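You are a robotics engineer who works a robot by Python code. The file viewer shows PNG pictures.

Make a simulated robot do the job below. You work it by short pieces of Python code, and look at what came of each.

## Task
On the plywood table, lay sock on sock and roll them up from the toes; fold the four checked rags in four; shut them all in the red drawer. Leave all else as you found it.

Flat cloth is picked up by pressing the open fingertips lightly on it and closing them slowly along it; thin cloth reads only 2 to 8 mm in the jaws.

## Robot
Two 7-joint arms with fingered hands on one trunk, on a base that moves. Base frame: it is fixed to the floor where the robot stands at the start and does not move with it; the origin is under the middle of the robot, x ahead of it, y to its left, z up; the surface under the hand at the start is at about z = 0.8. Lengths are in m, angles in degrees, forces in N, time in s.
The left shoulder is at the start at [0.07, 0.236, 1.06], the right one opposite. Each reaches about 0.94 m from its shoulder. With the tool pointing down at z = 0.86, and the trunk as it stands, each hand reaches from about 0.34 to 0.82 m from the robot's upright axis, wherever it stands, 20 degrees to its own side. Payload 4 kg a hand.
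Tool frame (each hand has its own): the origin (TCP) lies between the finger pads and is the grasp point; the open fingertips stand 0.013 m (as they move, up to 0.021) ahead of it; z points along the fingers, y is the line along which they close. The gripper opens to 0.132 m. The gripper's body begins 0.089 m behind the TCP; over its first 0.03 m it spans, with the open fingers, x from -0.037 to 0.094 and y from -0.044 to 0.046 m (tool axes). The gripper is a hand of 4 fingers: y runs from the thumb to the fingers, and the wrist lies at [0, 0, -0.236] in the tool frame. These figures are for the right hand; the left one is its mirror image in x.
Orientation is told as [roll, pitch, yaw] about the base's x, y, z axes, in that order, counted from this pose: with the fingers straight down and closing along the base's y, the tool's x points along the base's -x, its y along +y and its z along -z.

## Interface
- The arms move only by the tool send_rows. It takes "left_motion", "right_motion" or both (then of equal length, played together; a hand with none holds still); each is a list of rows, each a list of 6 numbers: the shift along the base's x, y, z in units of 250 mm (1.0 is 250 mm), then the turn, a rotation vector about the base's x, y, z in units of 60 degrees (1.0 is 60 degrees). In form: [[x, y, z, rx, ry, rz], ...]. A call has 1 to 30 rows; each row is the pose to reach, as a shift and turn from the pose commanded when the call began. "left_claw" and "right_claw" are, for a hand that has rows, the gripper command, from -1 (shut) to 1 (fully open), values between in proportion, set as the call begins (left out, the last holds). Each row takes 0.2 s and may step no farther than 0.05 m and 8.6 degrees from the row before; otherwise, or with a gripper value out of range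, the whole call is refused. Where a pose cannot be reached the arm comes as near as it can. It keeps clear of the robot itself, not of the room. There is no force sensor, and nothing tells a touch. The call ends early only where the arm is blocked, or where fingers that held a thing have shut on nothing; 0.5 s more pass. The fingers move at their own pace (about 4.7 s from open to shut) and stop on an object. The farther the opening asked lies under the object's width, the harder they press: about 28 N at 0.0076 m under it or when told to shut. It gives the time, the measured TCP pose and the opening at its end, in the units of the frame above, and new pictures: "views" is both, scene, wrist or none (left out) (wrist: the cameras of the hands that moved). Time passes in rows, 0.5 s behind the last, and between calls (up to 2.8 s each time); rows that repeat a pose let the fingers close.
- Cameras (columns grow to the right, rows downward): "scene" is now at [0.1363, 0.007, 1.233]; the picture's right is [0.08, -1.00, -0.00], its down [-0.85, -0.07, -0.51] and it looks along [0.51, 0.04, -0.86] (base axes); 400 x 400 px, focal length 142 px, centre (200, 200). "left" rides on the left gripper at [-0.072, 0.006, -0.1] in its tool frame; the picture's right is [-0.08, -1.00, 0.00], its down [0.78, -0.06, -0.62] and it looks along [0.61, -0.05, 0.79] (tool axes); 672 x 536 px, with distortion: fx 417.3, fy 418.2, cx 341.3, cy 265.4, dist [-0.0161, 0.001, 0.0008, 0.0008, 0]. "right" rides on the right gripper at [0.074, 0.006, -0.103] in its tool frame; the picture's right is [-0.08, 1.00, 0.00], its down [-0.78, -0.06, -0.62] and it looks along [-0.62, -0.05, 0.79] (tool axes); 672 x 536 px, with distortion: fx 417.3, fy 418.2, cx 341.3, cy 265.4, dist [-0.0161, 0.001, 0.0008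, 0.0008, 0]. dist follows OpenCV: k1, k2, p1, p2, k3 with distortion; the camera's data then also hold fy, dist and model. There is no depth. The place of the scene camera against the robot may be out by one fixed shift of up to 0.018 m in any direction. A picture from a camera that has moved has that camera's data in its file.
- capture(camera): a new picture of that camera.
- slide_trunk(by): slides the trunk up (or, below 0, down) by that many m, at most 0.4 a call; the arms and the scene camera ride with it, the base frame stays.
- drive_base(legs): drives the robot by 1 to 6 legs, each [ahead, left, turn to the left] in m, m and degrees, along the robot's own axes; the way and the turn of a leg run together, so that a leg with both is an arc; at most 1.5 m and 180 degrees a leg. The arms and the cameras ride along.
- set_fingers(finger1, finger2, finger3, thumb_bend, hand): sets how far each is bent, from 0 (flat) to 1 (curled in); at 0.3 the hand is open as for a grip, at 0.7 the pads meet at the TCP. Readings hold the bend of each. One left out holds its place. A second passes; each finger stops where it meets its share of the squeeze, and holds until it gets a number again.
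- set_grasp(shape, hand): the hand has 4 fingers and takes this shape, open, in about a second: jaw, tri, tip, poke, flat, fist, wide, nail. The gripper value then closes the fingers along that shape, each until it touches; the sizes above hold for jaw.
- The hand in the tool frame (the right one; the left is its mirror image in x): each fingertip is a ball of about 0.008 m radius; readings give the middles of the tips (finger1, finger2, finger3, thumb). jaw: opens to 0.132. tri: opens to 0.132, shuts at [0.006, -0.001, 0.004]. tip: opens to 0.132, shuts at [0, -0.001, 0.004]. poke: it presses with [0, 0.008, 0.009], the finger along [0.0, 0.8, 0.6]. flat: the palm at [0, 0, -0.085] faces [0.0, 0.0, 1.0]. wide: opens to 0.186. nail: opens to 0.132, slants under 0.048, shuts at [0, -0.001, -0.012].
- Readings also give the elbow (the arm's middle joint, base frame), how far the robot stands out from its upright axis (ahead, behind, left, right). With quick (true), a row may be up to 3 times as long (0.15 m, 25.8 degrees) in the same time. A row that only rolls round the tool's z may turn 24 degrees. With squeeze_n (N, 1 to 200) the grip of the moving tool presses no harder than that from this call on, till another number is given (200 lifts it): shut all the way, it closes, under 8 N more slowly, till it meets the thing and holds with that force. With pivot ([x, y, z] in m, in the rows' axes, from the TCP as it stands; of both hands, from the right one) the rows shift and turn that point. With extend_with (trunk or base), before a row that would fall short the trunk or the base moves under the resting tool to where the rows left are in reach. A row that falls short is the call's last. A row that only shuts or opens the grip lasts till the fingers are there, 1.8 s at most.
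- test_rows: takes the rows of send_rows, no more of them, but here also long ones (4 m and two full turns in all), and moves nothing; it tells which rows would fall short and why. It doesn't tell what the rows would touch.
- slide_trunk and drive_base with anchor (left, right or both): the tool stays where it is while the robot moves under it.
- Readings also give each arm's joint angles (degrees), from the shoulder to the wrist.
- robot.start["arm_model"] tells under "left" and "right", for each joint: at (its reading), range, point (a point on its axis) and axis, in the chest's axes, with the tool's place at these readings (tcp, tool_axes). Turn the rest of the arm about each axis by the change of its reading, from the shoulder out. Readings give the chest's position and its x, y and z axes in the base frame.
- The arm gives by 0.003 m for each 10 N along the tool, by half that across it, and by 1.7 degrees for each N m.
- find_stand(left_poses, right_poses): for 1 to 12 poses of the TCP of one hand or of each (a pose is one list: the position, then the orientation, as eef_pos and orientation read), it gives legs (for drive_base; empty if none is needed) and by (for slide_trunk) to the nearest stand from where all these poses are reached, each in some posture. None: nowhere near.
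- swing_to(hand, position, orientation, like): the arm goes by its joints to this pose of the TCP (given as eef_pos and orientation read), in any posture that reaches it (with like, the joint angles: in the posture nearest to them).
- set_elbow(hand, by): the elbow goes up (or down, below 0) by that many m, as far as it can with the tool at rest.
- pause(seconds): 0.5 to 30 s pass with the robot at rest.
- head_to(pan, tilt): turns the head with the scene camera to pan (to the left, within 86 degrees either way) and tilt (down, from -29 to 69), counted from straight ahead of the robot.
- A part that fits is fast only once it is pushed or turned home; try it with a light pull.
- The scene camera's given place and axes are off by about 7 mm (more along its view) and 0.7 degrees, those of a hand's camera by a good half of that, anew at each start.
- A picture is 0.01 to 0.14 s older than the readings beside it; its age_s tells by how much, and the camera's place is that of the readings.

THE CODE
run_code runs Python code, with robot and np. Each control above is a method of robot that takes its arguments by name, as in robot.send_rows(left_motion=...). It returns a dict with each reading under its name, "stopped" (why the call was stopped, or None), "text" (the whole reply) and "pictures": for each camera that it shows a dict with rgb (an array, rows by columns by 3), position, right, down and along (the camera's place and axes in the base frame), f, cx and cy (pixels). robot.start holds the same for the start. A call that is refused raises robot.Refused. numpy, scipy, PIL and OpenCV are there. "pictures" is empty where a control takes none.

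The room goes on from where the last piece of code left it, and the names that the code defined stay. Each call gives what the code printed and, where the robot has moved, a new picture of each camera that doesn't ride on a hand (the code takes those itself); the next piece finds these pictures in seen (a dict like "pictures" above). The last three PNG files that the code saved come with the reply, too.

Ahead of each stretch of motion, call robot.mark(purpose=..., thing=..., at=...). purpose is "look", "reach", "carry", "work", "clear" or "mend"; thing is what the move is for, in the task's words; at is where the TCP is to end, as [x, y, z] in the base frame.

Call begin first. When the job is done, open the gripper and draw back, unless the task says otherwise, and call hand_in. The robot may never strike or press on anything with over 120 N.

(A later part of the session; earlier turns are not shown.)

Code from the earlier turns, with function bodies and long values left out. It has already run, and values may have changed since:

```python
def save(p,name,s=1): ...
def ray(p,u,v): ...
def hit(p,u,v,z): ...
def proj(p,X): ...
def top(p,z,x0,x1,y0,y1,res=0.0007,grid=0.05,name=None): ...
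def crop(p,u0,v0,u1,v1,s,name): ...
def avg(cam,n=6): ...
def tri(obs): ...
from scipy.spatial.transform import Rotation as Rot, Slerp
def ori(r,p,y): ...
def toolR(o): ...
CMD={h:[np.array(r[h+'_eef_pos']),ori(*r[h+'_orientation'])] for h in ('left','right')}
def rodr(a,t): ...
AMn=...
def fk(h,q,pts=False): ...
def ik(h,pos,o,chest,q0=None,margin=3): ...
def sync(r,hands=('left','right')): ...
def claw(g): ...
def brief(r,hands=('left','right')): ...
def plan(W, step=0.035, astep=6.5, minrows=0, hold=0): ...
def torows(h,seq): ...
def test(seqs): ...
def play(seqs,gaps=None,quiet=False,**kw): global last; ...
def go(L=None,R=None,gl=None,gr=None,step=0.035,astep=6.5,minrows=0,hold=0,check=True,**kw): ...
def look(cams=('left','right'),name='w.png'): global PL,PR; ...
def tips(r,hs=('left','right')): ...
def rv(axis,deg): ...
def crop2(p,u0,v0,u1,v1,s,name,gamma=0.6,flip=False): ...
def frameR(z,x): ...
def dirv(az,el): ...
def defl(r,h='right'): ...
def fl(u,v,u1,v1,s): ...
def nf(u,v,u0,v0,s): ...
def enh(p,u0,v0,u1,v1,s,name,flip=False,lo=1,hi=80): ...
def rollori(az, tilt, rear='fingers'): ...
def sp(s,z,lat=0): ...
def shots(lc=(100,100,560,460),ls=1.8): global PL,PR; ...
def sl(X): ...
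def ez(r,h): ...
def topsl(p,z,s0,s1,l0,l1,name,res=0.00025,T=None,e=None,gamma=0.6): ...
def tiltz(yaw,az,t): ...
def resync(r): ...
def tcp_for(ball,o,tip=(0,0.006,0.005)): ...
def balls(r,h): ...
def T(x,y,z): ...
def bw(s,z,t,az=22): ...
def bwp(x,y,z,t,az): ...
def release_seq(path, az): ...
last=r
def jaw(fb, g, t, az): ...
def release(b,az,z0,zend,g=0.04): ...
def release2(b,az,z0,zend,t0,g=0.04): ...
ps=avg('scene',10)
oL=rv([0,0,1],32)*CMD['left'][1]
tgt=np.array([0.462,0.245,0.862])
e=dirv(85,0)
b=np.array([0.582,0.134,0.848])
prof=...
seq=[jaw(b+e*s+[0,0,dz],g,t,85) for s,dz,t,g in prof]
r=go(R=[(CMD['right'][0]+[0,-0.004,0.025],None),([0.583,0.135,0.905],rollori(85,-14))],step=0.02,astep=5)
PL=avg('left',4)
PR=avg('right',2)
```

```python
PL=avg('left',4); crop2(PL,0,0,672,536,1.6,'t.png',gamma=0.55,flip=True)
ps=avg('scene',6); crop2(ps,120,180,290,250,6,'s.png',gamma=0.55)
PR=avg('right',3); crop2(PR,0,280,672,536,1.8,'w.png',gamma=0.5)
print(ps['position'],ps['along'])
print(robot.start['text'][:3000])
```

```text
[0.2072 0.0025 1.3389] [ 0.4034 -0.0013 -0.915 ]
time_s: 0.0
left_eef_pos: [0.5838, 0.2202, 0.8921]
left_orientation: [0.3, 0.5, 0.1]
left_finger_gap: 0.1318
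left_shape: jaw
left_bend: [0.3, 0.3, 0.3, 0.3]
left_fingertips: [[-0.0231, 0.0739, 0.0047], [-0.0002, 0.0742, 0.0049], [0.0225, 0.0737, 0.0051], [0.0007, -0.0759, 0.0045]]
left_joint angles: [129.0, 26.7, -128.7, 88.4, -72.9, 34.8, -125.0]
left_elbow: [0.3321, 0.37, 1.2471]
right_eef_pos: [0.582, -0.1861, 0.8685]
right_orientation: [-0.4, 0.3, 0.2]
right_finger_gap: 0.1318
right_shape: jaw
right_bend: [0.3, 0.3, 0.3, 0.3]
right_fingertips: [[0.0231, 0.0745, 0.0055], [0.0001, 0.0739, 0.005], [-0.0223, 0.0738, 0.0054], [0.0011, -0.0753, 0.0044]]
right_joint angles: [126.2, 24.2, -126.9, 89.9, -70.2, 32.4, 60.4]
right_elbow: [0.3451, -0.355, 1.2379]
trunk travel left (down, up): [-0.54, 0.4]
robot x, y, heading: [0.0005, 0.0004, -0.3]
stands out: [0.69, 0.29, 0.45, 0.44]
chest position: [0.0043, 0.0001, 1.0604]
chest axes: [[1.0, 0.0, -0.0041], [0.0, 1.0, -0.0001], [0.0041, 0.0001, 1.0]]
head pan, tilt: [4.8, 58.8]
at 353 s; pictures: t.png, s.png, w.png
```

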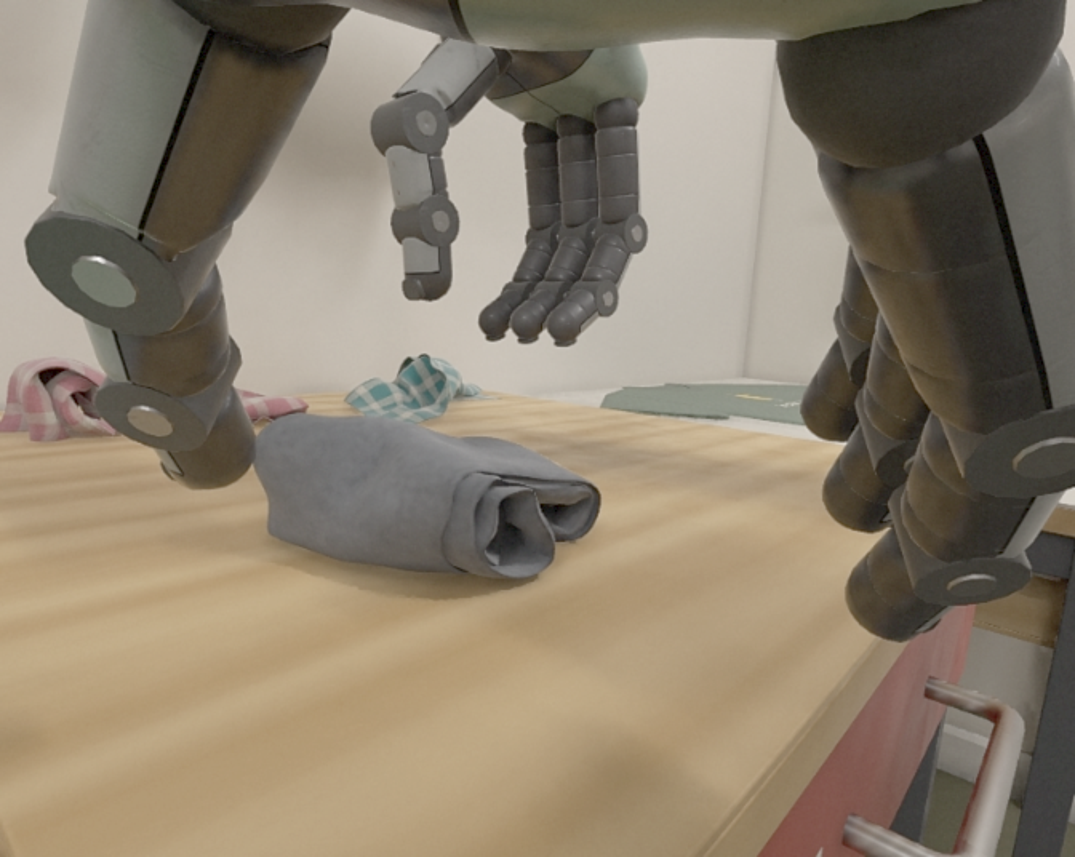

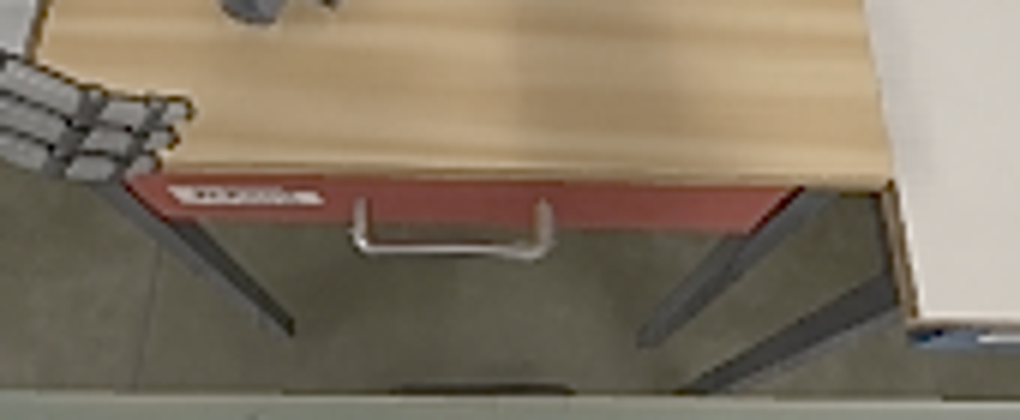

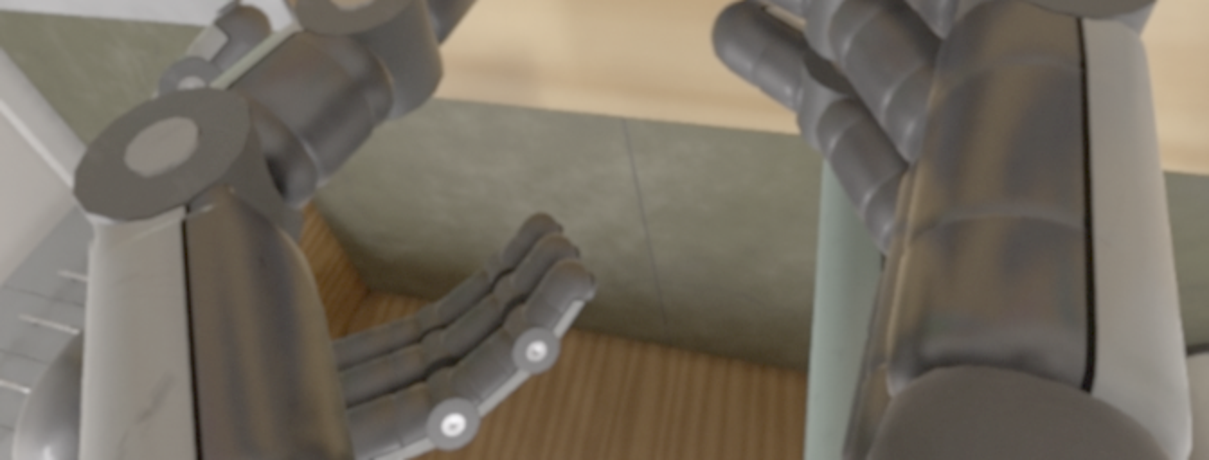

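```python
def L_(u,v,s=1.6): return (672-u/s-0.5,536-v/s-0.5)
def S_(u,v): return (120+u/6-0.5,180+v/6-0.5)
for nm,a,b in [('right post',(928,688),(544,203)),('left post',(848,830),(361,200)),('right corner',(1012,716),(543,251))]:
    print(nm,tri([(PL,*L_(*a)),(ps,*S_(*b))]))
print('drawer top right',tri([(PL,*L_(976,608)),(ps,*S_(803,187))]))
print('drawer bottom right',tri([(PL,*L_(964,680)),(ps,*S_(750,236))]))
for z in (0.70,0.72): print(z,[hit(ps,*S_(*b),z)[:2] for b in [(360,248),(543,251),(361,200),(544,203)]])
```

```text
right post (array([ 0.4196, -0.0462,  0.707 ]), [array([-2.3, -1.6]), array([ 0. , -0.4])])
left post (array([0.4212, 0.0962, 0.7113]), [array([-4.3, -3.7]), array([ 0. , -0.6])])
right corner (array([ 0.382 , -0.0446,  0.7081]), [array([-4.1, -2.6]), array([ 0.1, -0.6])])
drawer top right (array([ 0.4287, -0.2564,  0.6873]), [array([7.2, 4.7]), array([-0.1,  1.8])])
drawer bottom right (array([ 0.4149, -0.2273,  0.6359]), [array([-2.4, -1.5]), array([ 0. , -0.5])])
0.7 [array([0.38330736, 0.09639765]), array([ 0.38113528, -0.0447557 ]), array([0.42222448, 0.09791681]), array([ 0.41995898, -0.04661472])]
0.72 [array([0.37779453, 0.0934583 ]), array([ 0.37569045, -0.04327642]), array([0.41549339, 0.0949299 ]), array([ 0.41329881, -0.04507724])]
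at 353 s; pictures: none, as the robot has not moved
```

```python
def campose(pos,rpy,h='right'):
    o=ori(*rpy); Rt=toolR(o)
    p0=PR if h=='right' else PL
    Rn=toolR(ori(*last[h+'_orientation'])); pn=np.array(last[h+'_eef_pos'])
    q=dict(p0)
    q['position']=np.array(pos)+Rt@Rn.T@(np.array(p0['position'])-pn)
    for k in ('right','down','along'): q[k]=Rt@Rn.T@np.array(p0[k])
    return q
obs=[([0.5697,0.0119,0.8803],[8,0,153],[(1238-684,335),(1350-684,520)]),
([0.5793,0.0242,0.8906],[-10.1,-0.1,162],[(1140-684,375),(1150-684,530)]),
([0.5826,0.1341,0.9066],[-14,0.1,174.9],[(820/1.8,280+170/1.8),(805/1.8,280+455/1.8)]),
([0.5659,-0.0048,0.8488],[24.3,-0.2,159.9],[(1020-684,412),(1095-684,530)]),
([0.5839,0.0742,0.8509],[14.9,-0.1,165.9],[(1062-684,408),(1105-684,490)]),
([0.5257,-0.0546,0.8754],[9.7,-0.1,135.8],[(1212-684,210),(1356-684,305)]),
([0.5523,-0.0505,0.8881],[-8.1,-0.2,155.1],[(1128-684,345),(1140-684,470)])]
for pos,rpy,uv in obs:
    c=campose(pos,rpy)
    out=[]
    for u,v in uv:
        d=ray(c,u,v); o=c['position']
        out.append([(x,round(o[1]+d[1]*(x-o[0])/d[0],3),round(o[2]+d[2]*(x-o[0])/d[0],2)) for x in (0.2,0.1,0.0,-0.1)])
    print(np.round(c['position'],3),out[0],out[1][0],out[1][-1])
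```

```text
[ 0.639 -0.014  0.983] [(0.2, np.float64(-0.072), np.float64(0.7)), (0.1, np.float64(-0.086), np.float64(0.63)), (0.0, np.float64(-0.099), np.float64(0.57)), (-0.1, np.float64(-0.112), np.float64(0.5))] (0.2, np.float64(-0.059), np.float64(0.89)) (-0.1, np.float64(-0.089), np.float64(0.82))
[ 0.642 -0.021  0.991] [(0.2, np.float64(0.068), np.float64(0.65)), (0.1, np.float64(0.088), np.float64(0.57)), (0.0, np.float64(0.108), np.float64(0.49)), (-0.1, np.float64(0.129), np.float64(0.41))] (0.2, np.float64(0.065), np.float64(0.82)) (-0.1, np.float64(0.123), np.float64(0.71))
[0.653 0.097 1.005] [(0.2, np.float64(0.109), np.float64(0.65)), (0.1, np.float64(0.112), np.float64(0.57)), (0.0, np.float64(0.115), np.float64(0.49)), (-0.1, np.float64(0.118), np.float64(0.42))] (0.2, np.float64(0.111), np.float64(0.84)) (-0.1, np.float64(0.12), np.float64(0.73))
[0.648 0.004 0.945] [(0.2, np.float64(0.083), np.float64(0.67)), (0.1, np.float64(0.101), np.float64(0.61)), (0.0, np.float64(0.118), np.float64(0.55)), (-0.1, np.float64(0.136), np.float64(0.48))] (0.2, np.float64(0.07), np.float64(0.82)) (-0.1, np.float64(0.114), np.float64(0.73))
[0.66  0.076 0.952] [(0.2, np.float64(0.105), np.float64(0.67)), (0.1, np.float64(0.111), np.float64(0.61)), (0.0, np.float64(0.117), np.float64(0.55)), (-0.1, np.float64(0.123), np.float64(0.49))] (0.2, np.float64(0.094), np.float64(0.78)) (-0.1, np.float64(0.105), np.float64(0.66))
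[ 0.586 -0.098  0.978] [(0.2, np.float64(-0.103), np.float64(0.59)), (0.1, np.float64(-0.105), np.float64(0.48)), (0.0, np.float64(-0.106), np.float64(0.38)), (-0.1, np.float64(-0.107), np.float64(0.28))] (0.2, np.float64(-0.127), np.float64(0.78)) (-0.1, np.float64(-0.15), np.float64(0.62))
[ 0.61  -0.1    0.989] [(0.2, np.float64(0.036), np.float64(0.61)), (0.1, np.float64(0.07), np.float64(0.52)), (0.0, np.float64(0.103), np.float64(0.43)), (-0.1, np.float64(0.136), np.float64(0.34))] (0.2, np.float64(0.032), np.float64(0.78)) (-0.1, np.float64(0.129), np.float64(0.63))
at 353 s; pictures: none, as the robot has not moved
```

```python
top(PR,0.82,0.47,0.68,0.03,0.26,res=0.0003,grid=0.02,name='t.png')
def R_(u,v,s=1.3): return (u/s-0.5,v/s-0.5)
for nm,a,b in [('far front tip',(229,130),(252,440)),('near core',(425,338),(520,578)),('near rear fold',(578,300),(600,510))]:
    print(nm,tri([(PR,*R_(*a)),(PL,*L_(*b))]))
for uv in [(657,76),(610,210),(578,300),(229,130),(325,222),(368,320)]:
    print(uv,hit(PR,*R_(*uv),0.815),hit(PR,*R_(*uv),0.83))
```

```text
far front tip (array([0.6135, 0.22  , 0.8395]), [array([3.8, 1. ]), array([2.6, 1.2])])
near core (array([0.507 , 0.1835, 0.8095]), [array([-4.5, -4.3]), array([-7.7,  1.5])])
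near rear fold (array([0.5286, 0.1108, 0.8118]), [array([-2.7, -3.6]), array([-3.4,  1.3])])
(657, 76) [0.60967566 0.08413588 0.815     ] [0.61306621 0.0851441  0.83      ]
(610, 210) [0.56667374 0.09734572 0.815     ] [0.57346096 0.09731051 0.83      ]
(578, 300) [0.52839939 0.10923693 0.815     ] [0.53820987 0.10826245 0.83      ]
(229, 130) [0.60843171 0.24020053 0.815     ] [0.61192052 0.22888137 0.83      ]
(325, 222) [0.56789499 0.2112882  0.815     ] [0.57458574 0.20225279 0.83      ]
(368, 320) [0.51791836 0.20508131 0.815     ] [0.52855672 0.19653618 0.83      ]
at 353 s; pictures: t.png
```

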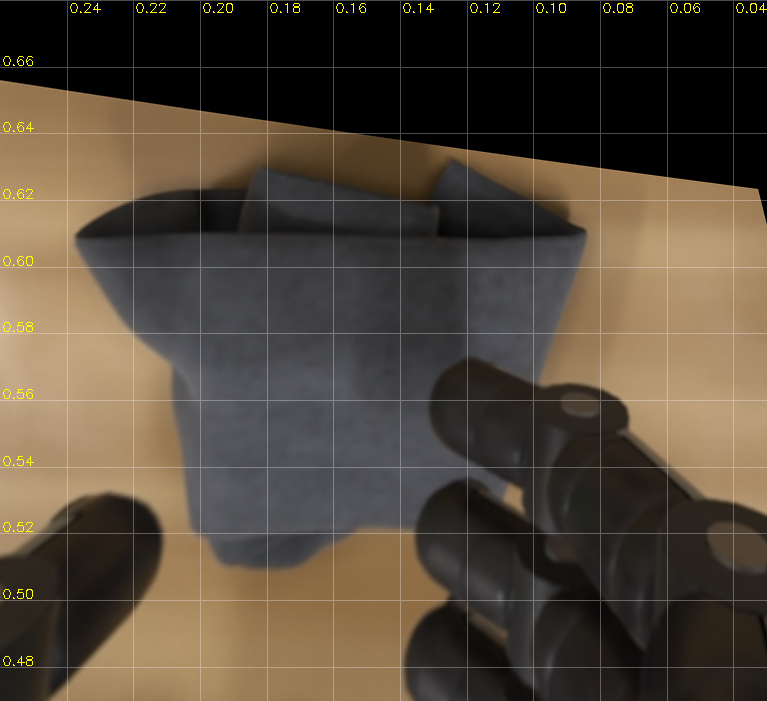

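```python
az0=82; e=dirv(az0,0)
fb=np.array([0.566,0.084,0.])
w0=[jaw(fb+[0,0,0.875],0.08,-10,az0),jaw(fb+[0,0,0.85],0.116,-4,az0),jaw(fb+[0,0,0.8125],0.12,-1,az0)]
endp=jaw(fb+e*0.056+[0,0,0.8125],0.04,-1,az0)
print(w0[-1][0],endp[0])
print(test(plan({'right':w0+[endp,(endp[0]+[0,0,0.06],None)]},0.02,6)))
```

```text
[0.57545018 0.15124156 0.818686  ] [0.5776778  0.16709188 0.81798791]
every row is in reach
at 353 s; pictures: scene
```

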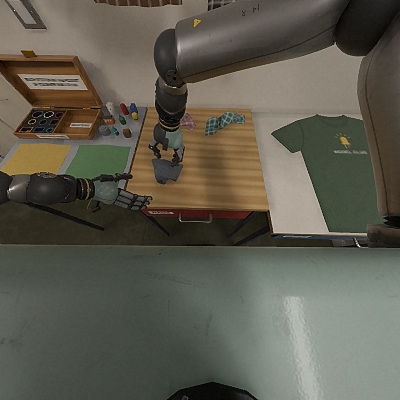

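```python
az0=85; e=dirv(az0,0)
fb=np.array([0.559,0.082,0.])
w0=[jaw(fb+[0,0,0.868],0.11,-5,az0),jaw(fb+[0,0,0.8125],0.122,-1,az0)]
robot.mark(purpose='reach',thing='sock roll',at=list(np.round(w0[-1][0],3)))
r=go(R=w0,gr=0.122,step=[0.0028,0.009],astep=5)
print(defl(r),balls(r,'right'))
shots(lc=(120,100,560,460))
```

```text
right [0.564  0.1506 0.8192] [-1.1, -0.4, 174.9] err [-1.  -0.   0.5] gap 0.1221 q [105.7, -16.8, -119.7, 76.1, -58.4, 22.5, -79.4]
1.2793433470101543 [[0.5806 0.0801 0.8124]
 [0.5572 0.0819 0.8133]
 [0.5347 0.0845 0.8118]
 [0.5705 0.2215 0.8158]]
at 357 s; pictures: scene, w.png
```

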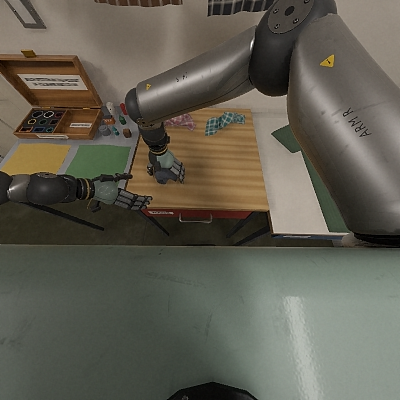

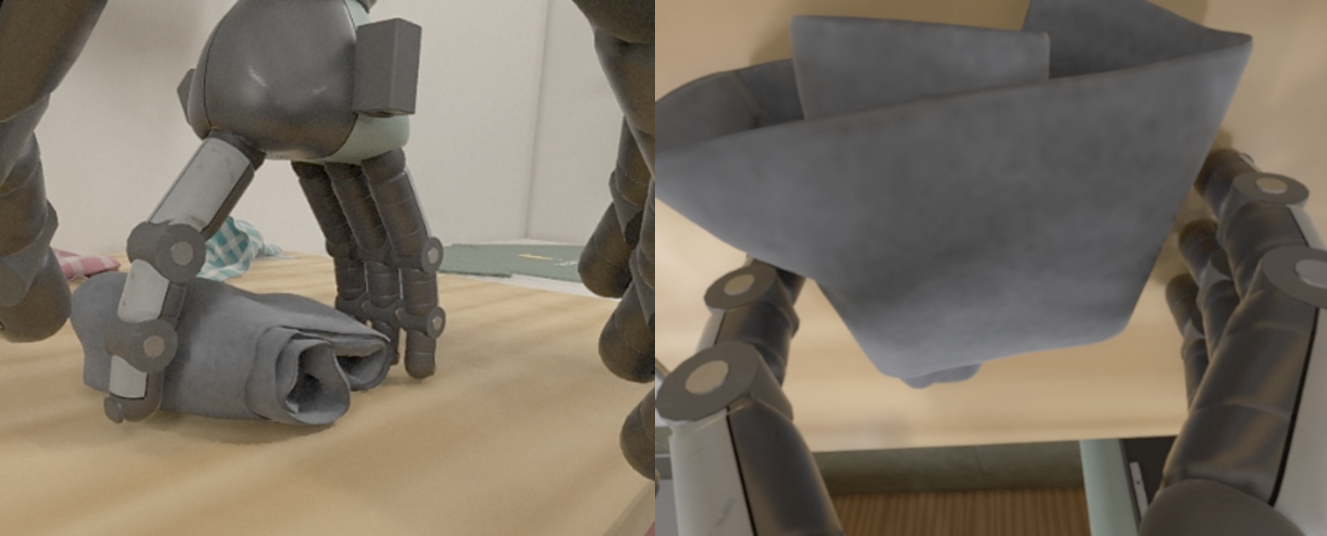

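```python
robot.mark(purpose='work',thing='sock roll: draw the wrap tight and take hold',at=[0.566,0.165,0.819])
p0=CMD['right'][0].copy()
r=go(R=[(p0+e*0.013,None)],gr=0.05,minrows=13)
print(defl(r),balls(r,'right'))
shots(lc=(120,100,560,460))
```

```text
right [0.565  0.1633 0.8196] [-1.1, -0.3, 174.9] err [-1.1 -0.3  0.9] gap 0.041 q [105.4, -19.0, -119.9, 73.1, -58.6, 23.7, -79.8]
0.9948959950352937 [[0.5857 0.138  0.8145]
 [0.5629 0.1404 0.8144]
 [0.5403 0.1432 0.8139]
 [0.5677 0.1962 0.8172]]
at 360 s; pictures: scene, w.png
```

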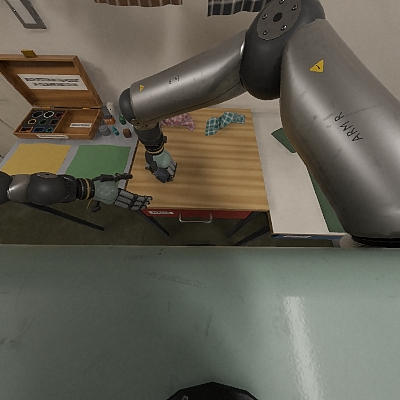

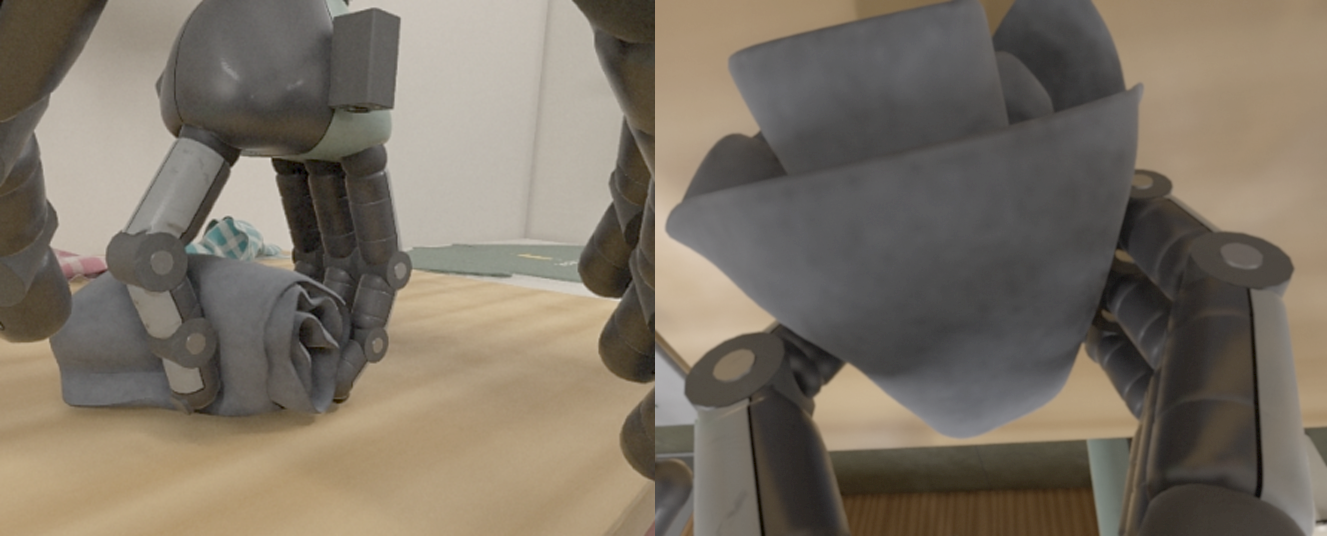

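```python
print(AMn['left']['rng'].T, AMn['right']['rng'].T)
def hori(t,yaw=90):  # t: lean from vertical, fingers pointing forward
    return rv([0,1,0],-t)*ori(0,0,yaw)
print(toolR(hori(50)))
for bx in (-0.05,-0.10,-0.15):
  for t in (45,60,75):
    sh=0.085-bx
    o=hori(t); z=toolR(o)[:,2]
    g=np.array([0.381+sh,0.03,0.709])+z*0.008
    W=[([0.46,0.22,0.87],None),(g-z*0.07,o),(g,o),(g-[0.12,0,0],o),(g-[0.25,0,0],o)]
    s=plan({'left':W},0.03,7)
    print(bx,t,len(s['left']),test(s)[:260])
```

```text
[[ -66.  -23. -147.    2.  -84. -115. -172.]
 [ 170.  147.  147.  144.   84.  115.  172.]] [[ -66.  -23. -147.    2.  -84. -115. -172.]
 [ 170.  147.  147.  144.   84.  115.  172.]]
[[-1.66533454e-16 -6.42787610e-01  7.66044443e-01]
 [-1.00000000e+00  1.66533454e-16 -1.11022302e-16]
 [-1.11022302e-16 -7.66044443e-01 -6.42787610e-01]]
-0.05 45 21 left hand would fall short: row 1, 2, 3, 4, 5, 6, 7, 8, 9, 10, 11, 12, 13, 14, 15, 16, 17, 18, 19, 20, 21 (row 1: joint 3, 4 at its end (1 is at the shoulder); short by 0.018 m and 0.0 degrees; the last pose is in reach with the trunk moved by 0.1 m; with exte
-0.05 60 22 left hand would fall short: row 1, 2, 3, 4, 5, 6, 7, 8, 9, 10, 11, 12, 13, 14, 15, 16, 17, 18, 19, 20, 21, 22 (row 1: joint 3, 4 at its end (1 is at the shoulder); short by 0.017 m and 1.0 degrees; the last pose is in reach with the trunk moved by 0.2 m; with 
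-0.05 75 23 left hand would fall short: row 1, 2, 3, 4, 5, 6, 7, 8, 9, 10, 11, 12, 13, 14, 15, 16, 17, 18, 19, 20, 21, 22, 23 (row 1: joint 3, 4 at its end (1 is at the shoulder); short by 0.017 m and 1.0 degrees; no clear posture reaches the last pose from here; it does 
-0.1 45 21 left hand would fall short: row 1, 2, 3, 4, 5, 6, 7, 8, 9, 10, 11, 12, 13, 14, 15, 16, 17, 18, 19, 20, 21 (row 1: joint 3, 4 at its end (1 is at the shoulder); short by 0.018 m and 0.0 degrees; the last pose is in reach with the trunk moved by 0.05 m; with ext
-0.1 60 22 left hand would fall short: row 1, 2, 3, 4, 5, 6, 7, 8, 9, 10, 11, 12, 13, 14, 15, 16, 17, 18, 19, 20, 21, 22 (row 1: joint 3, 4 at its end (1 is at the shoulder); short by 0.017 m and 1.0 degrees; the last pose is in reach with the trunk moved by 0.15 m; with
-0.1 75 23 left hand would fall short: row 1, 2, 3, 4, 5, 6, 7, 8, 9, 10, 11, 12, 13, 14, 15, 16, 17, 18, 19, 20, 21, 22, 23 (row 1: joint 3, 4 at its end (1 is at the shoulder); short by 0.018 m and 1.0 degrees; no clear posture reaches the last pose from here; it does 
-0.15 45 21 left hand would fall short: row 1, 2, 3, 4, 5, 6, 7, 8, 9, 10 (row 1: joint 3, 4 at its end (1 is at the shoulder); short by 0.018 m and 0.0 degrees; another posture of the arm reaches the last pose; with extend_with the robot looks for a place from which the 
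-0.15 60 22 left hand would fall short: row 1, 2, 3, 4, 5, 6, 7, 8, 9, 10, 11, 12, 13, 21, 22 (row 1: joint 3, 4 at its end (1 is at the shoulder); short by 0.017 m and 1.0 degrees; the last pose is in reach with the trunk moved by 0.1 m; with extend_with the robot looks 
-0.15 75 23 left hand would fall short: row 1, 2, 3, 4, 5, 6, 7, 8, 9, 10, 11, 12, 13, 14, 15, 16, 17, 18, 19, 20, 21, 22, 23 (row 1: joint 3, 4 at its end (1 is at the shoulder); short by 0.018 m and 1.0 degrees; no clear posture reaches the last pose from here; it does
at 360 s; pictures: scene
```

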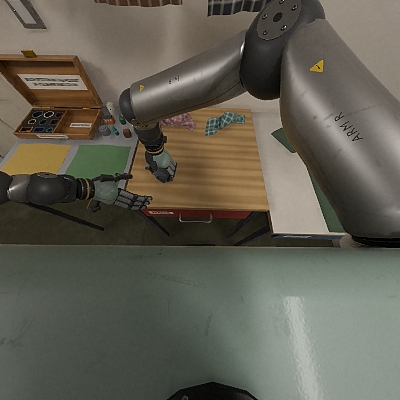

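```python
def ikpath(h,poses,chest,q0,margin=2):
    out=[]
    for p,o in poses:
        q0,err=ik(h,p,o,chest,q0,margin); out.append((np.round(q0).astype(int),round(err,1)))
    return out
qL=np.array(last['left_joint angles'])
for cz in (1.174,1.27,1.35):
 for bx in (-0.05,-0.12):
  for t in (40,55):
    o=hori(t); z=toolR(o)[:,2]
    g=np.array([0.381,0.05,0.709])+z*0.008
    W=[(g+[0,0.1,0.1],hori(t-15,100)),(g-z*0.07,o),(g,o),(g-[0.12,0,0],o),(g-[0.25,0,0],o)]
    res=ikpath('left',W,[bx+0.003,0.001,cz],qL)
    print(cz,bx,t,[e for q,e in res],res[2][0],res[-1][0])
```

```text
1.174 -0.05 40 [np.float64(0.0), np.float64(0.0), np.float64(0.0), np.float64(28.4), np.float64(81.9)] [  86   -4 -135  115  -77  -56   41] [  81  -21 -139  135  -82  -50   73]
1.174 -0.05 55 [np.float64(0.0), np.float64(49.3), np.float64(26.3), np.float64(73.2), np.float64(127.2)] [  86  -15 -145  113  -82  -61   59] [  80  -21 -143  134  -82  -57   72]
1.174 -0.12 40 [np.float64(0.0), np.float64(0.0), np.float64(0.0), np.float64(0.0), np.float64(53.2)] [  80   12 -122  108  -63  -59    5] [  85  -21 -140  132  -82  -50   72]
1.174 -0.12 55 [np.float64(0.0), np.float64(0.0), np.float64(0.0), np.float64(0.0), np.float64(24.4)] [  70   18 -121  109  -41  -84  -19] [  61    6 -145  128   -2 -113  -33]
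1.27 -0.05 40 [np.float64(0.0), np.float64(0.0), np.float64(0.0), np.float64(0.0), np.float64(0.0)] [  51   26 -116  105    6  -76  -72] [  33   16 -123  113  -47 -110  -12]
1.27 -0.05 55 [np.float64(0.0), np.float64(0.0), np.float64(0.0), np.float64(0.0), np.float64(22.6)] [  63    5 -136   98  -44  -88    0] [  42    3 -145  108  -19 -113  -17]
1.27 -0.12 40 [np.float64(0.0), np.float64(0.0), np.float64(0.0), np.float64(0.0), np.float64(0.0)] [  53   25 -108   97  -14  -68  -61] [  40   18 -120  113  -48 -101  -14]
1.27 -0.12 55 [np.float64(0.0), np.float64(0.0), np.float64(0.0), np.float64(0.0), np.float64(0.0)] [  65   12 -139   93    9  -78  -51] [  44    7 -137  106  -33 -113  -11]
1.35 -0.05 40 [np.float64(0.0), np.float64(0.0), np.float64(0.0), np.float64(0.0), np.float64(0.0)] [  49   18 -125   89    6  -68  -63] [  35    5 -134   96  -51  -99    5]
1.35 -0.05 55 [np.float64(0.0), np.float64(0.0), np.float64(7.8), np.float64(0.0), np.float64(0.0)] [  56    0 -145   82  -20  -81  -15] [  28    0 -139   84  -51 -112   11]
1.35 -0.12 40 [np.float64(0.0), np.float64(0.0), np.float64(0.0), np.float64(0.0), np.float64(0.0)] [ 34  22 -97  80  16 -58 -97] [  -4   21  -92   92   73  -43 -154]
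1.35 -0.12 55 [np.float64(0.0), np.float64(0.0), np.float64(0.0), np.float64(0.0), np.float64(0.0)] [  39   14 -121   71   45  -59  -98] [ -17   15  -77   81   70  -15 -156]
at 360 s; pictures: none, as the robot has not moved
```

```python
robot.mark(purpose='carry',thing='sock roll',at=[0.566,0.165,0.92])
r=robot.slide_trunk(by=0.10); last=r
for h in CMD: CMD[h][0]=CMD[h][0]+[0,0,0.10]
brief(r); print(r['chest position'])
shots(lc=(120,100,560,460))
```

```text
left [0.462  0.2439 0.9629] [0.1, 41.6, 127.2] err [ 0.  -1.1  0.9] gap 0.1194 q [111.3, 102.6, -127.9, 143.1, -42.6, -4.7, -19.6]
right [0.5654 0.1638 0.9187] [-1.0, -0.4, 174.9] err [-0.7  0.2 -0. ] gap 0.0386 q [105.8, -19.3, -120.6, 73.1, -57.8, 24.3, -79.3]
[0.0874, 0.0033, 1.2753]
at 362 s; pictures: scene, w.png
```

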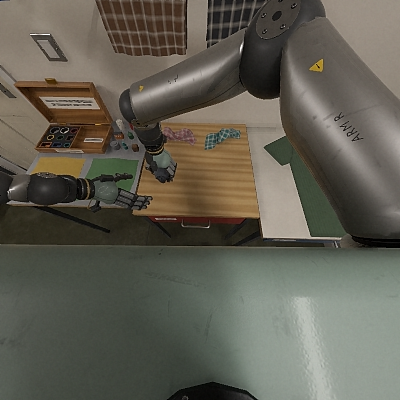

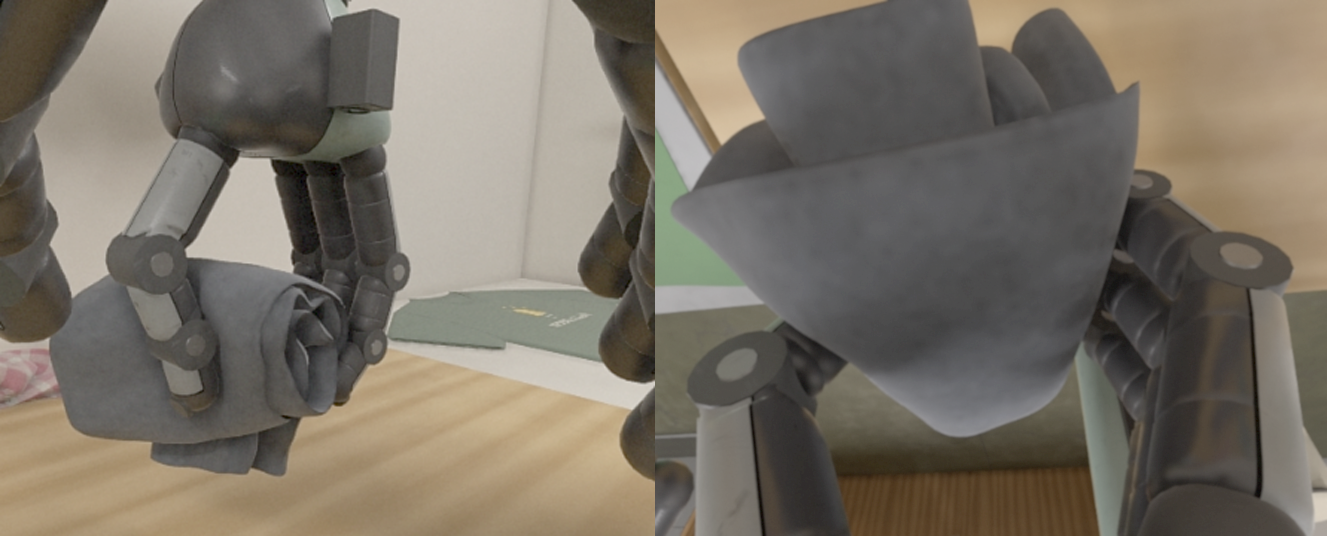

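```python
robot.mark(purpose='reach',thing='red drawer handle',at=[0.387,0.04,0.704])
r=robot.drive_base(legs=[[-0.205,0,0]]); last=r
resync(r); brief(r); print(r['robot x, y, heading'],r['chest position'])
ps=avg('scene',6); save(ps,'s.png',2.4)
```

```text
left [0.2612 0.2438 0.9633] [0.1, 41.6, 127.2] err [-1.5  0.   1.2] gap 0.1194 q [111.3, 102.6, -127.9, 143.2, -42.6, -4.7, -19.6]
right [0.3654 0.1637 0.9194] [-1.0, 0.0, 174.9] err [-1.5  0.   1.2] gap 0.0386 q [105.9, -19.3, -120.6, 73.3, -57.8, 23.9, -79.2]
[-0.1178, -0.0044, -0.1] [-0.1134, 0.0033, 1.275]
at 365 s; pictures: scene, s.png
```

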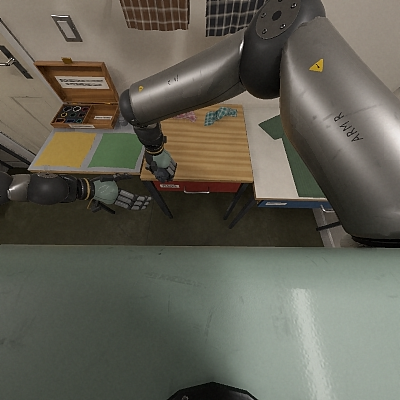

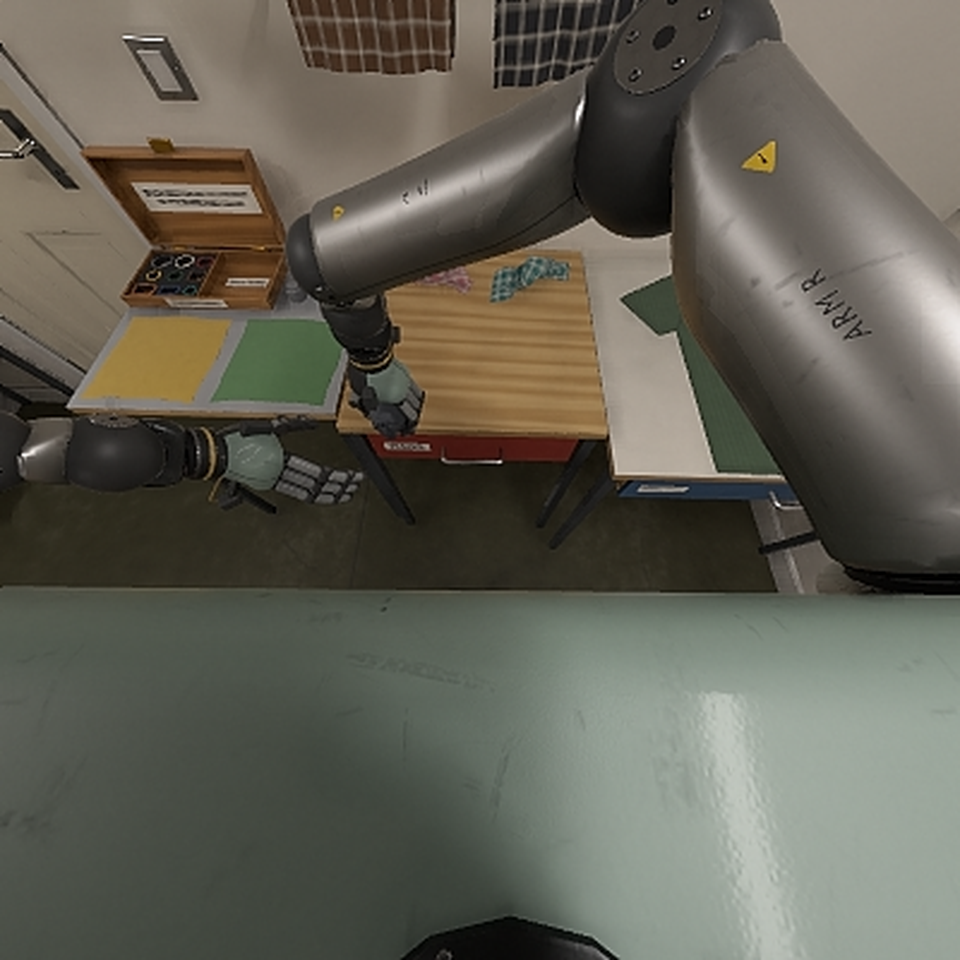

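```python
for t in (40,45,50):
    o=hori(t); z=toolR(o)[:,2]
    g=np.array([0.381,0.04,0.709])+z*0.008
    WL=[([0.285,0.19,0.87],Slerp([0,1],Rot.concatenate([CMD['left'][1],o]))(0.5)),(g-z*0.075,o)]
    WR=[([0.36,0.0,0.935],ori(0,0,175)),([0.33,-0.15,0.93],ori(0,0,175))]
    s=plan({'left':WL,'right':WR},0.03,7)
    s2=plan({'left':WL+[(g,o),(g-[0.12,0,0],o),(g-[0.25,0,0],o)]},0.03,7)
    print(t,len(s['left']),test(s)[:300]); print('   ',len(s2['left']),test(s2)[:400])
```

```text
40 12 every row is in reach
    22 every row is in reach
45 12 every row is in reach
    22 every row is in reach
50 13 every row is in reach
    22 every row is in reach
at 365 s; pictures: scene
```

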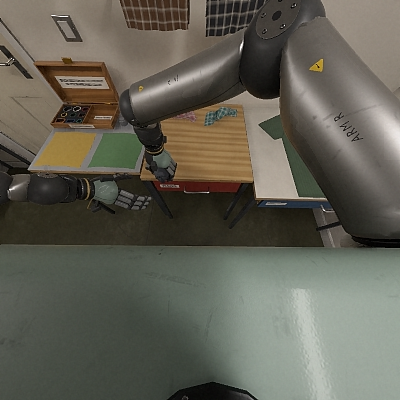

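```python
oH=hori(50); zH=toolR(oH)[:,2]
g=np.array([0.381,0.035,0.709])+zH*0.008
WL=[([0.275,0.20,0.88],Slerp([0,1],Rot.concatenate([CMD['left'][1],oH]))(0.5)),(g-zH*0.065,oH)]
WR=[([0.36,0.0,0.935],ori(0,0,175)),([0.33,-0.15,0.93],ori(0,0,175))]
r=go(L=WL,R=WR,gl=0.034,step=0.025,astep=6,minrows=15)
PL=avg('left',3); crop2(PL,0,0,672,536,1.5,'t.png',gamma=0.55)
ps=avg('scene',6); save(ps,'s.png',2.4)
```

```text
left hand would fall short: row 2, 3, 4, 5, 6, 7, 8, 9, 10 (row 2: joint 3, 4 at its end (1 is at the shoulder); short by 0.007 m and 3.0 degrees; another posture of the arm reaches the last pose; with extend_with the robot looks for a place from which the rows are in reach)
Traceback (most recent call last):
  File "code134", line 5, in <module>
    r=go(L=WL,R=WR,gl=0.034,step=0.025,astep=6,minrows=15)
  File "code7", line 60, in go
    if 'would fall short' in t: print(t); raise RuntimeError('unreachable')
                                          ^^^^^^^^^^^^^^^^^^^^^^^^^^^^^^^^^
RuntimeError: unreachable
at 365 s; pictures: scene
```

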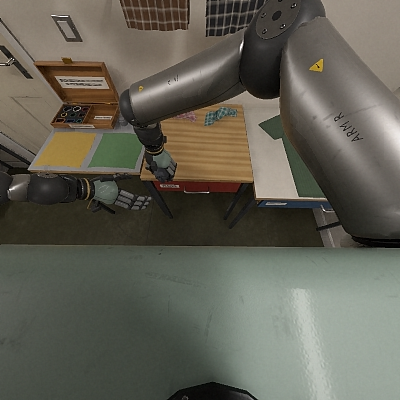

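```python
WL=[([0.29,0.19,0.865],Slerp([0,1],Rot.concatenate([CMD['left'][1],oH]))(0.5)),(g-zH*0.065,oH)]
r=go(L=WL,R=WR,gl=0.034,step=0.025,astep=6,minrows=15)
PL=avg('left',3); crop2(PL,0,0,672,536,1.5,'t.png',gamma=0.55)
ps=avg('scene',6); save(ps,'s.png',2.4)
```

```text
left [0.3364 0.0343 0.7473] [-49.9, 0.0, 89.9] err [-0.9 -0.7  1.7] gap 0.0347 q [61.8, 15.0, -138.0, 105.4, 42.0, -85.4, -86.0]
right [ 0.3287 -0.1514  0.9316] [0.1, -0.1, 174.9] err [-1.3 -1.4  1.6] gap 0.0384 q [114.6, 29.3, -127.4, 120.0, -58.6, 6.8, -89.5]
at 369 s; pictures: scene, t.png, s.png
```

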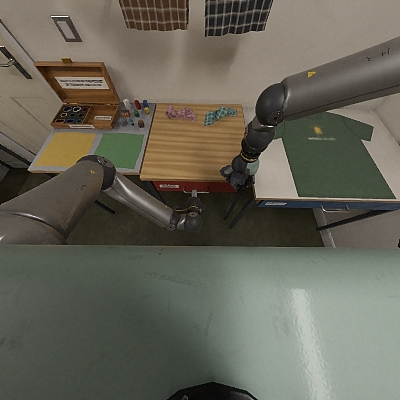

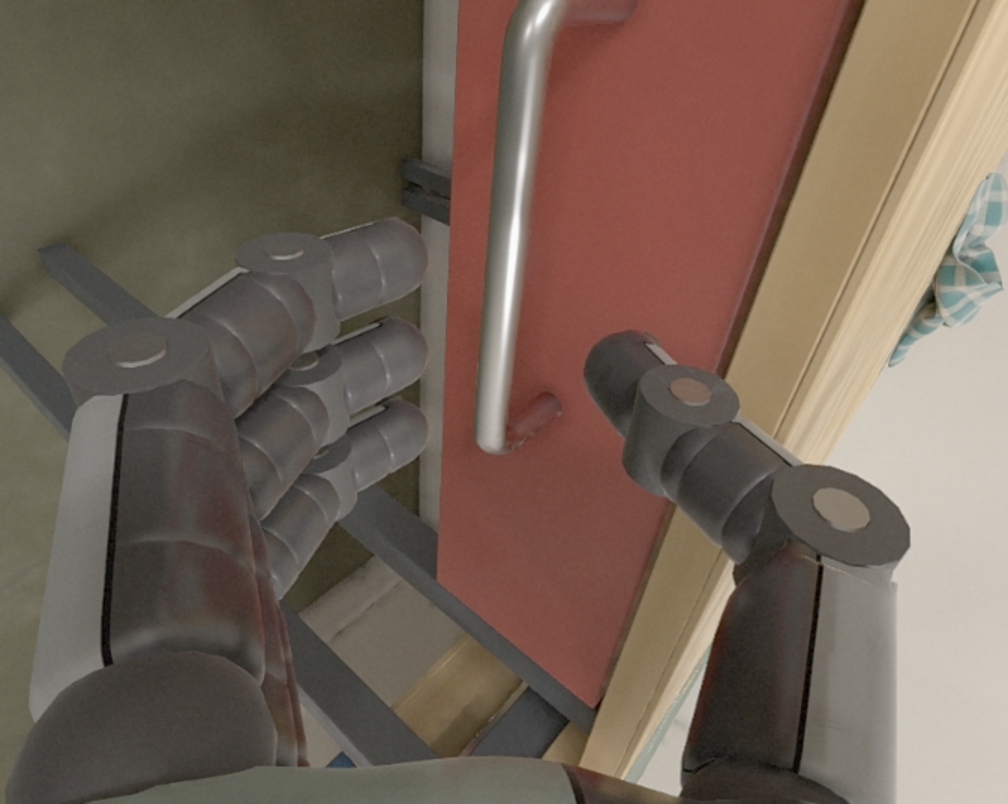

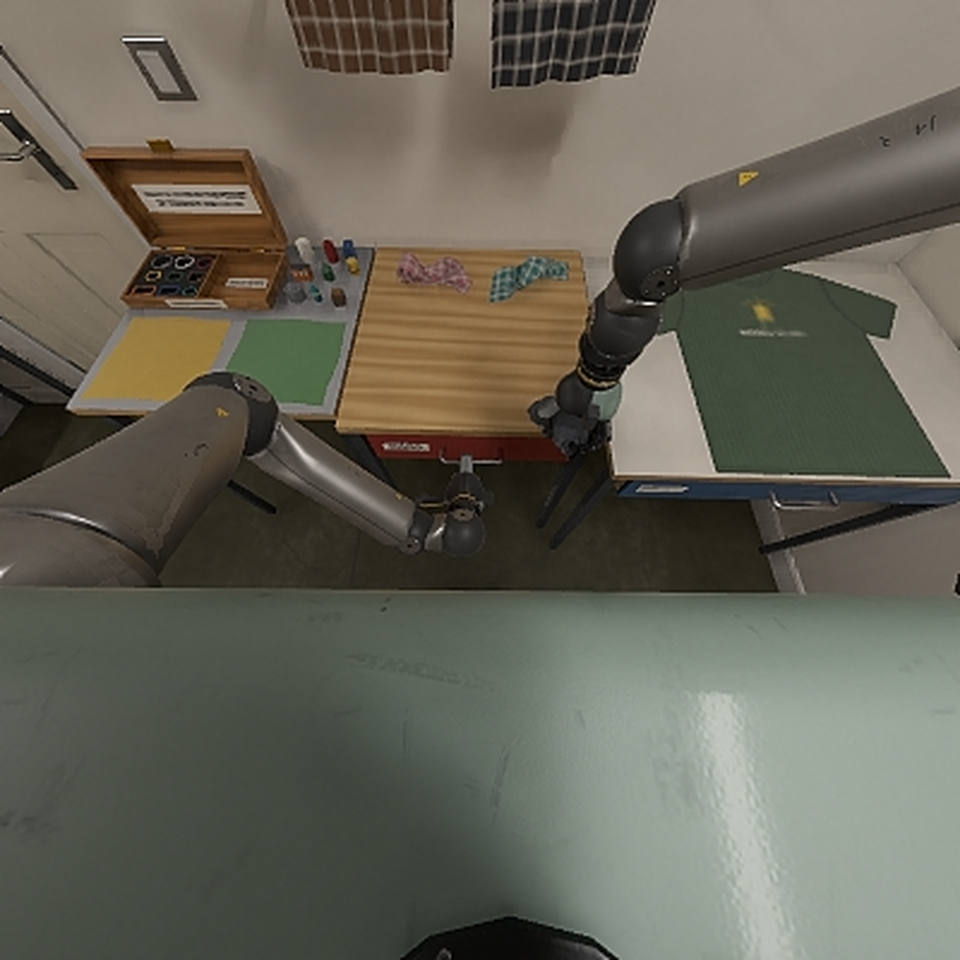

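```python
def hity(p,u,v,y):
    d=ray(p,u,v); o=np.array(p['position']); return o+d*(y-o[1])/d[1]
def hitx(p,u,v,x):
    d=ray(p,u,v); o=np.array(p['position']); return o+d*(x-o[0])/d[0]
def C_(u,v,s=1.5): return (u/s-0.5,v/s-0.5)
print(PL['position'])
print('right corner',hity(PL,*C_(491,440),-0.045),'left corner',hity(PL,*C_(536,18),0.096))
print('right post',hity(PL,*C_(552,404),-0.045),'left post',hity(PL,*C_(628,8),0.096))
for x in (0.42,0.425): print('face',x,hitx(PL,*C_(593,708),x),hitx(PL,*C_(438,580),x),hitx(PL,*C_(862,5),x),hitx(PL,*C_(458,5),x))
Rt=toolR(oH)
for u,v in [(497,380),(505,270),(520,130)]:
    print(Rt.T@(hitx(PL,*C_(u,v),0.381)-np.array(last['left_eef_pos'])))
```

```text
[0.2566 0.1075 0.8077]
right corner [ 0.38816352 -0.045       0.70152042] left corner [0.3343559  0.096      0.74737906]
right post [ 0.42084543 -0.045       0.70456033] left post [0.3615801 0.096     0.7452396]
face 0.42 [ 0.42       -0.21905995  0.75756887] [ 0.42       -0.21846498  0.64224378] [0.42       0.09751509 0.76607993] [0.42       0.08269261 0.65003002]
face 0.425 [ 0.425      -0.2290526   0.75603487] [ 0.425      -0.22843942  0.63718086] [0.425      0.09720955 0.76480637] [0.425      0.08193351 0.64520536]
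[0.04501486 0.00146336 0.05944907]
[0.00677356 0.00153473 0.05950895]
[-0.03098153  0.000481    0.05862477]
at 369 s; pictures: none, as the robot has not moved
```

```python
p0=CMD['left'][0].copy()
robot.mark(purpose='reach',thing='red drawer handle',at=list(np.round(p0+zH*0.072,3)))
r=go(L=[(p0+zH*0.067,None)],step=0.015)
r=go(L=[(p0+zH*0.072,None)],gl=0.0,minrows=6,squeeze_n=25)
print(balls(r,'left'))
robot.mark(purpose='work',thing='red drawer: pull open',at=list(np.round(CMD['left'][0]-[0.25,0,0],3)))
r=go(L=[(CMD['left'][0]-[0.03,0,0],None)],step=0.01)
PL=avg('left',2); crop2(PL,0,0,672,536,1.3,'t.png',gamma=0.55)
```

```text
left [0.3868 0.0352 0.704 ] [-49.9, 0.0, 89.9] err [-1.9  0.2  1.4] gap 0.0347 q [52.2, 19.3, -123.9, 92.8, 31.7, -73.0, -88.4]
left [0.3908 0.035  0.7003] [-49.8, 0.0, 89.8] err [-1.7  0.   0.9] gap 0.0 q [51.6, 19.3, -123.0, 91.8, 30.8, -72.1, -88.3]
[[0.3913 0.0584 0.6949]
 [0.3923 0.0344 0.6918]
 [0.3915 0.0126 0.6933]
 [0.3984 0.0351 0.7041]]
left [0.3619 0.0357 0.7002] [-49.9, 0.0, 89.8] err [-0.6  0.7  0.8] gap 0.0 q [53.8, 17.1, -130.5, 94.5, 36.7, -76.2, -87.1]
at 374 s; pictures: scene, t.png
```

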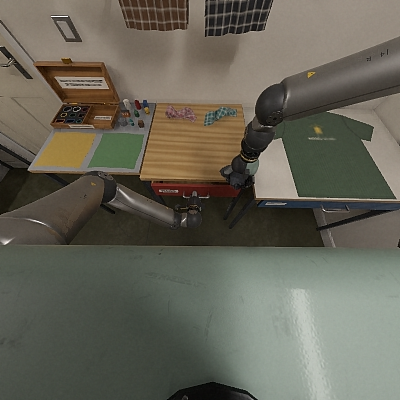

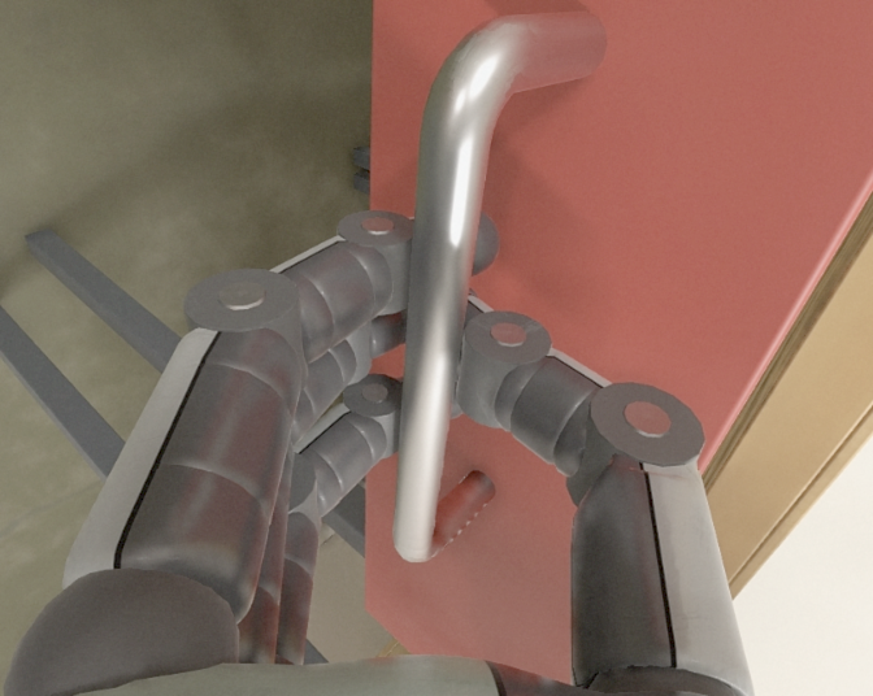

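```python
r=go(L=[(CMD['left'][0]-[0.17,0,0],None)],step=0.018)
ps=avg('scene',6); crop2(ps,130,160,270,250,7,'s.png',gamma=0.55)
PR=avg('right',2); crop2(PR,0,0,672,536,1.2,'t.png',gamma=0.55)
```

```text
left [0.1918 0.0349 0.7009] [-50.2, 0.1, 89.7] err [-0.7 -0.1  1.5] gap 0.0 q [56.3, 2.0, -148.2, 107.2, 6.0, -101.0, -37.7]
at 376 s; pictures: scene, s.png, t.png
```

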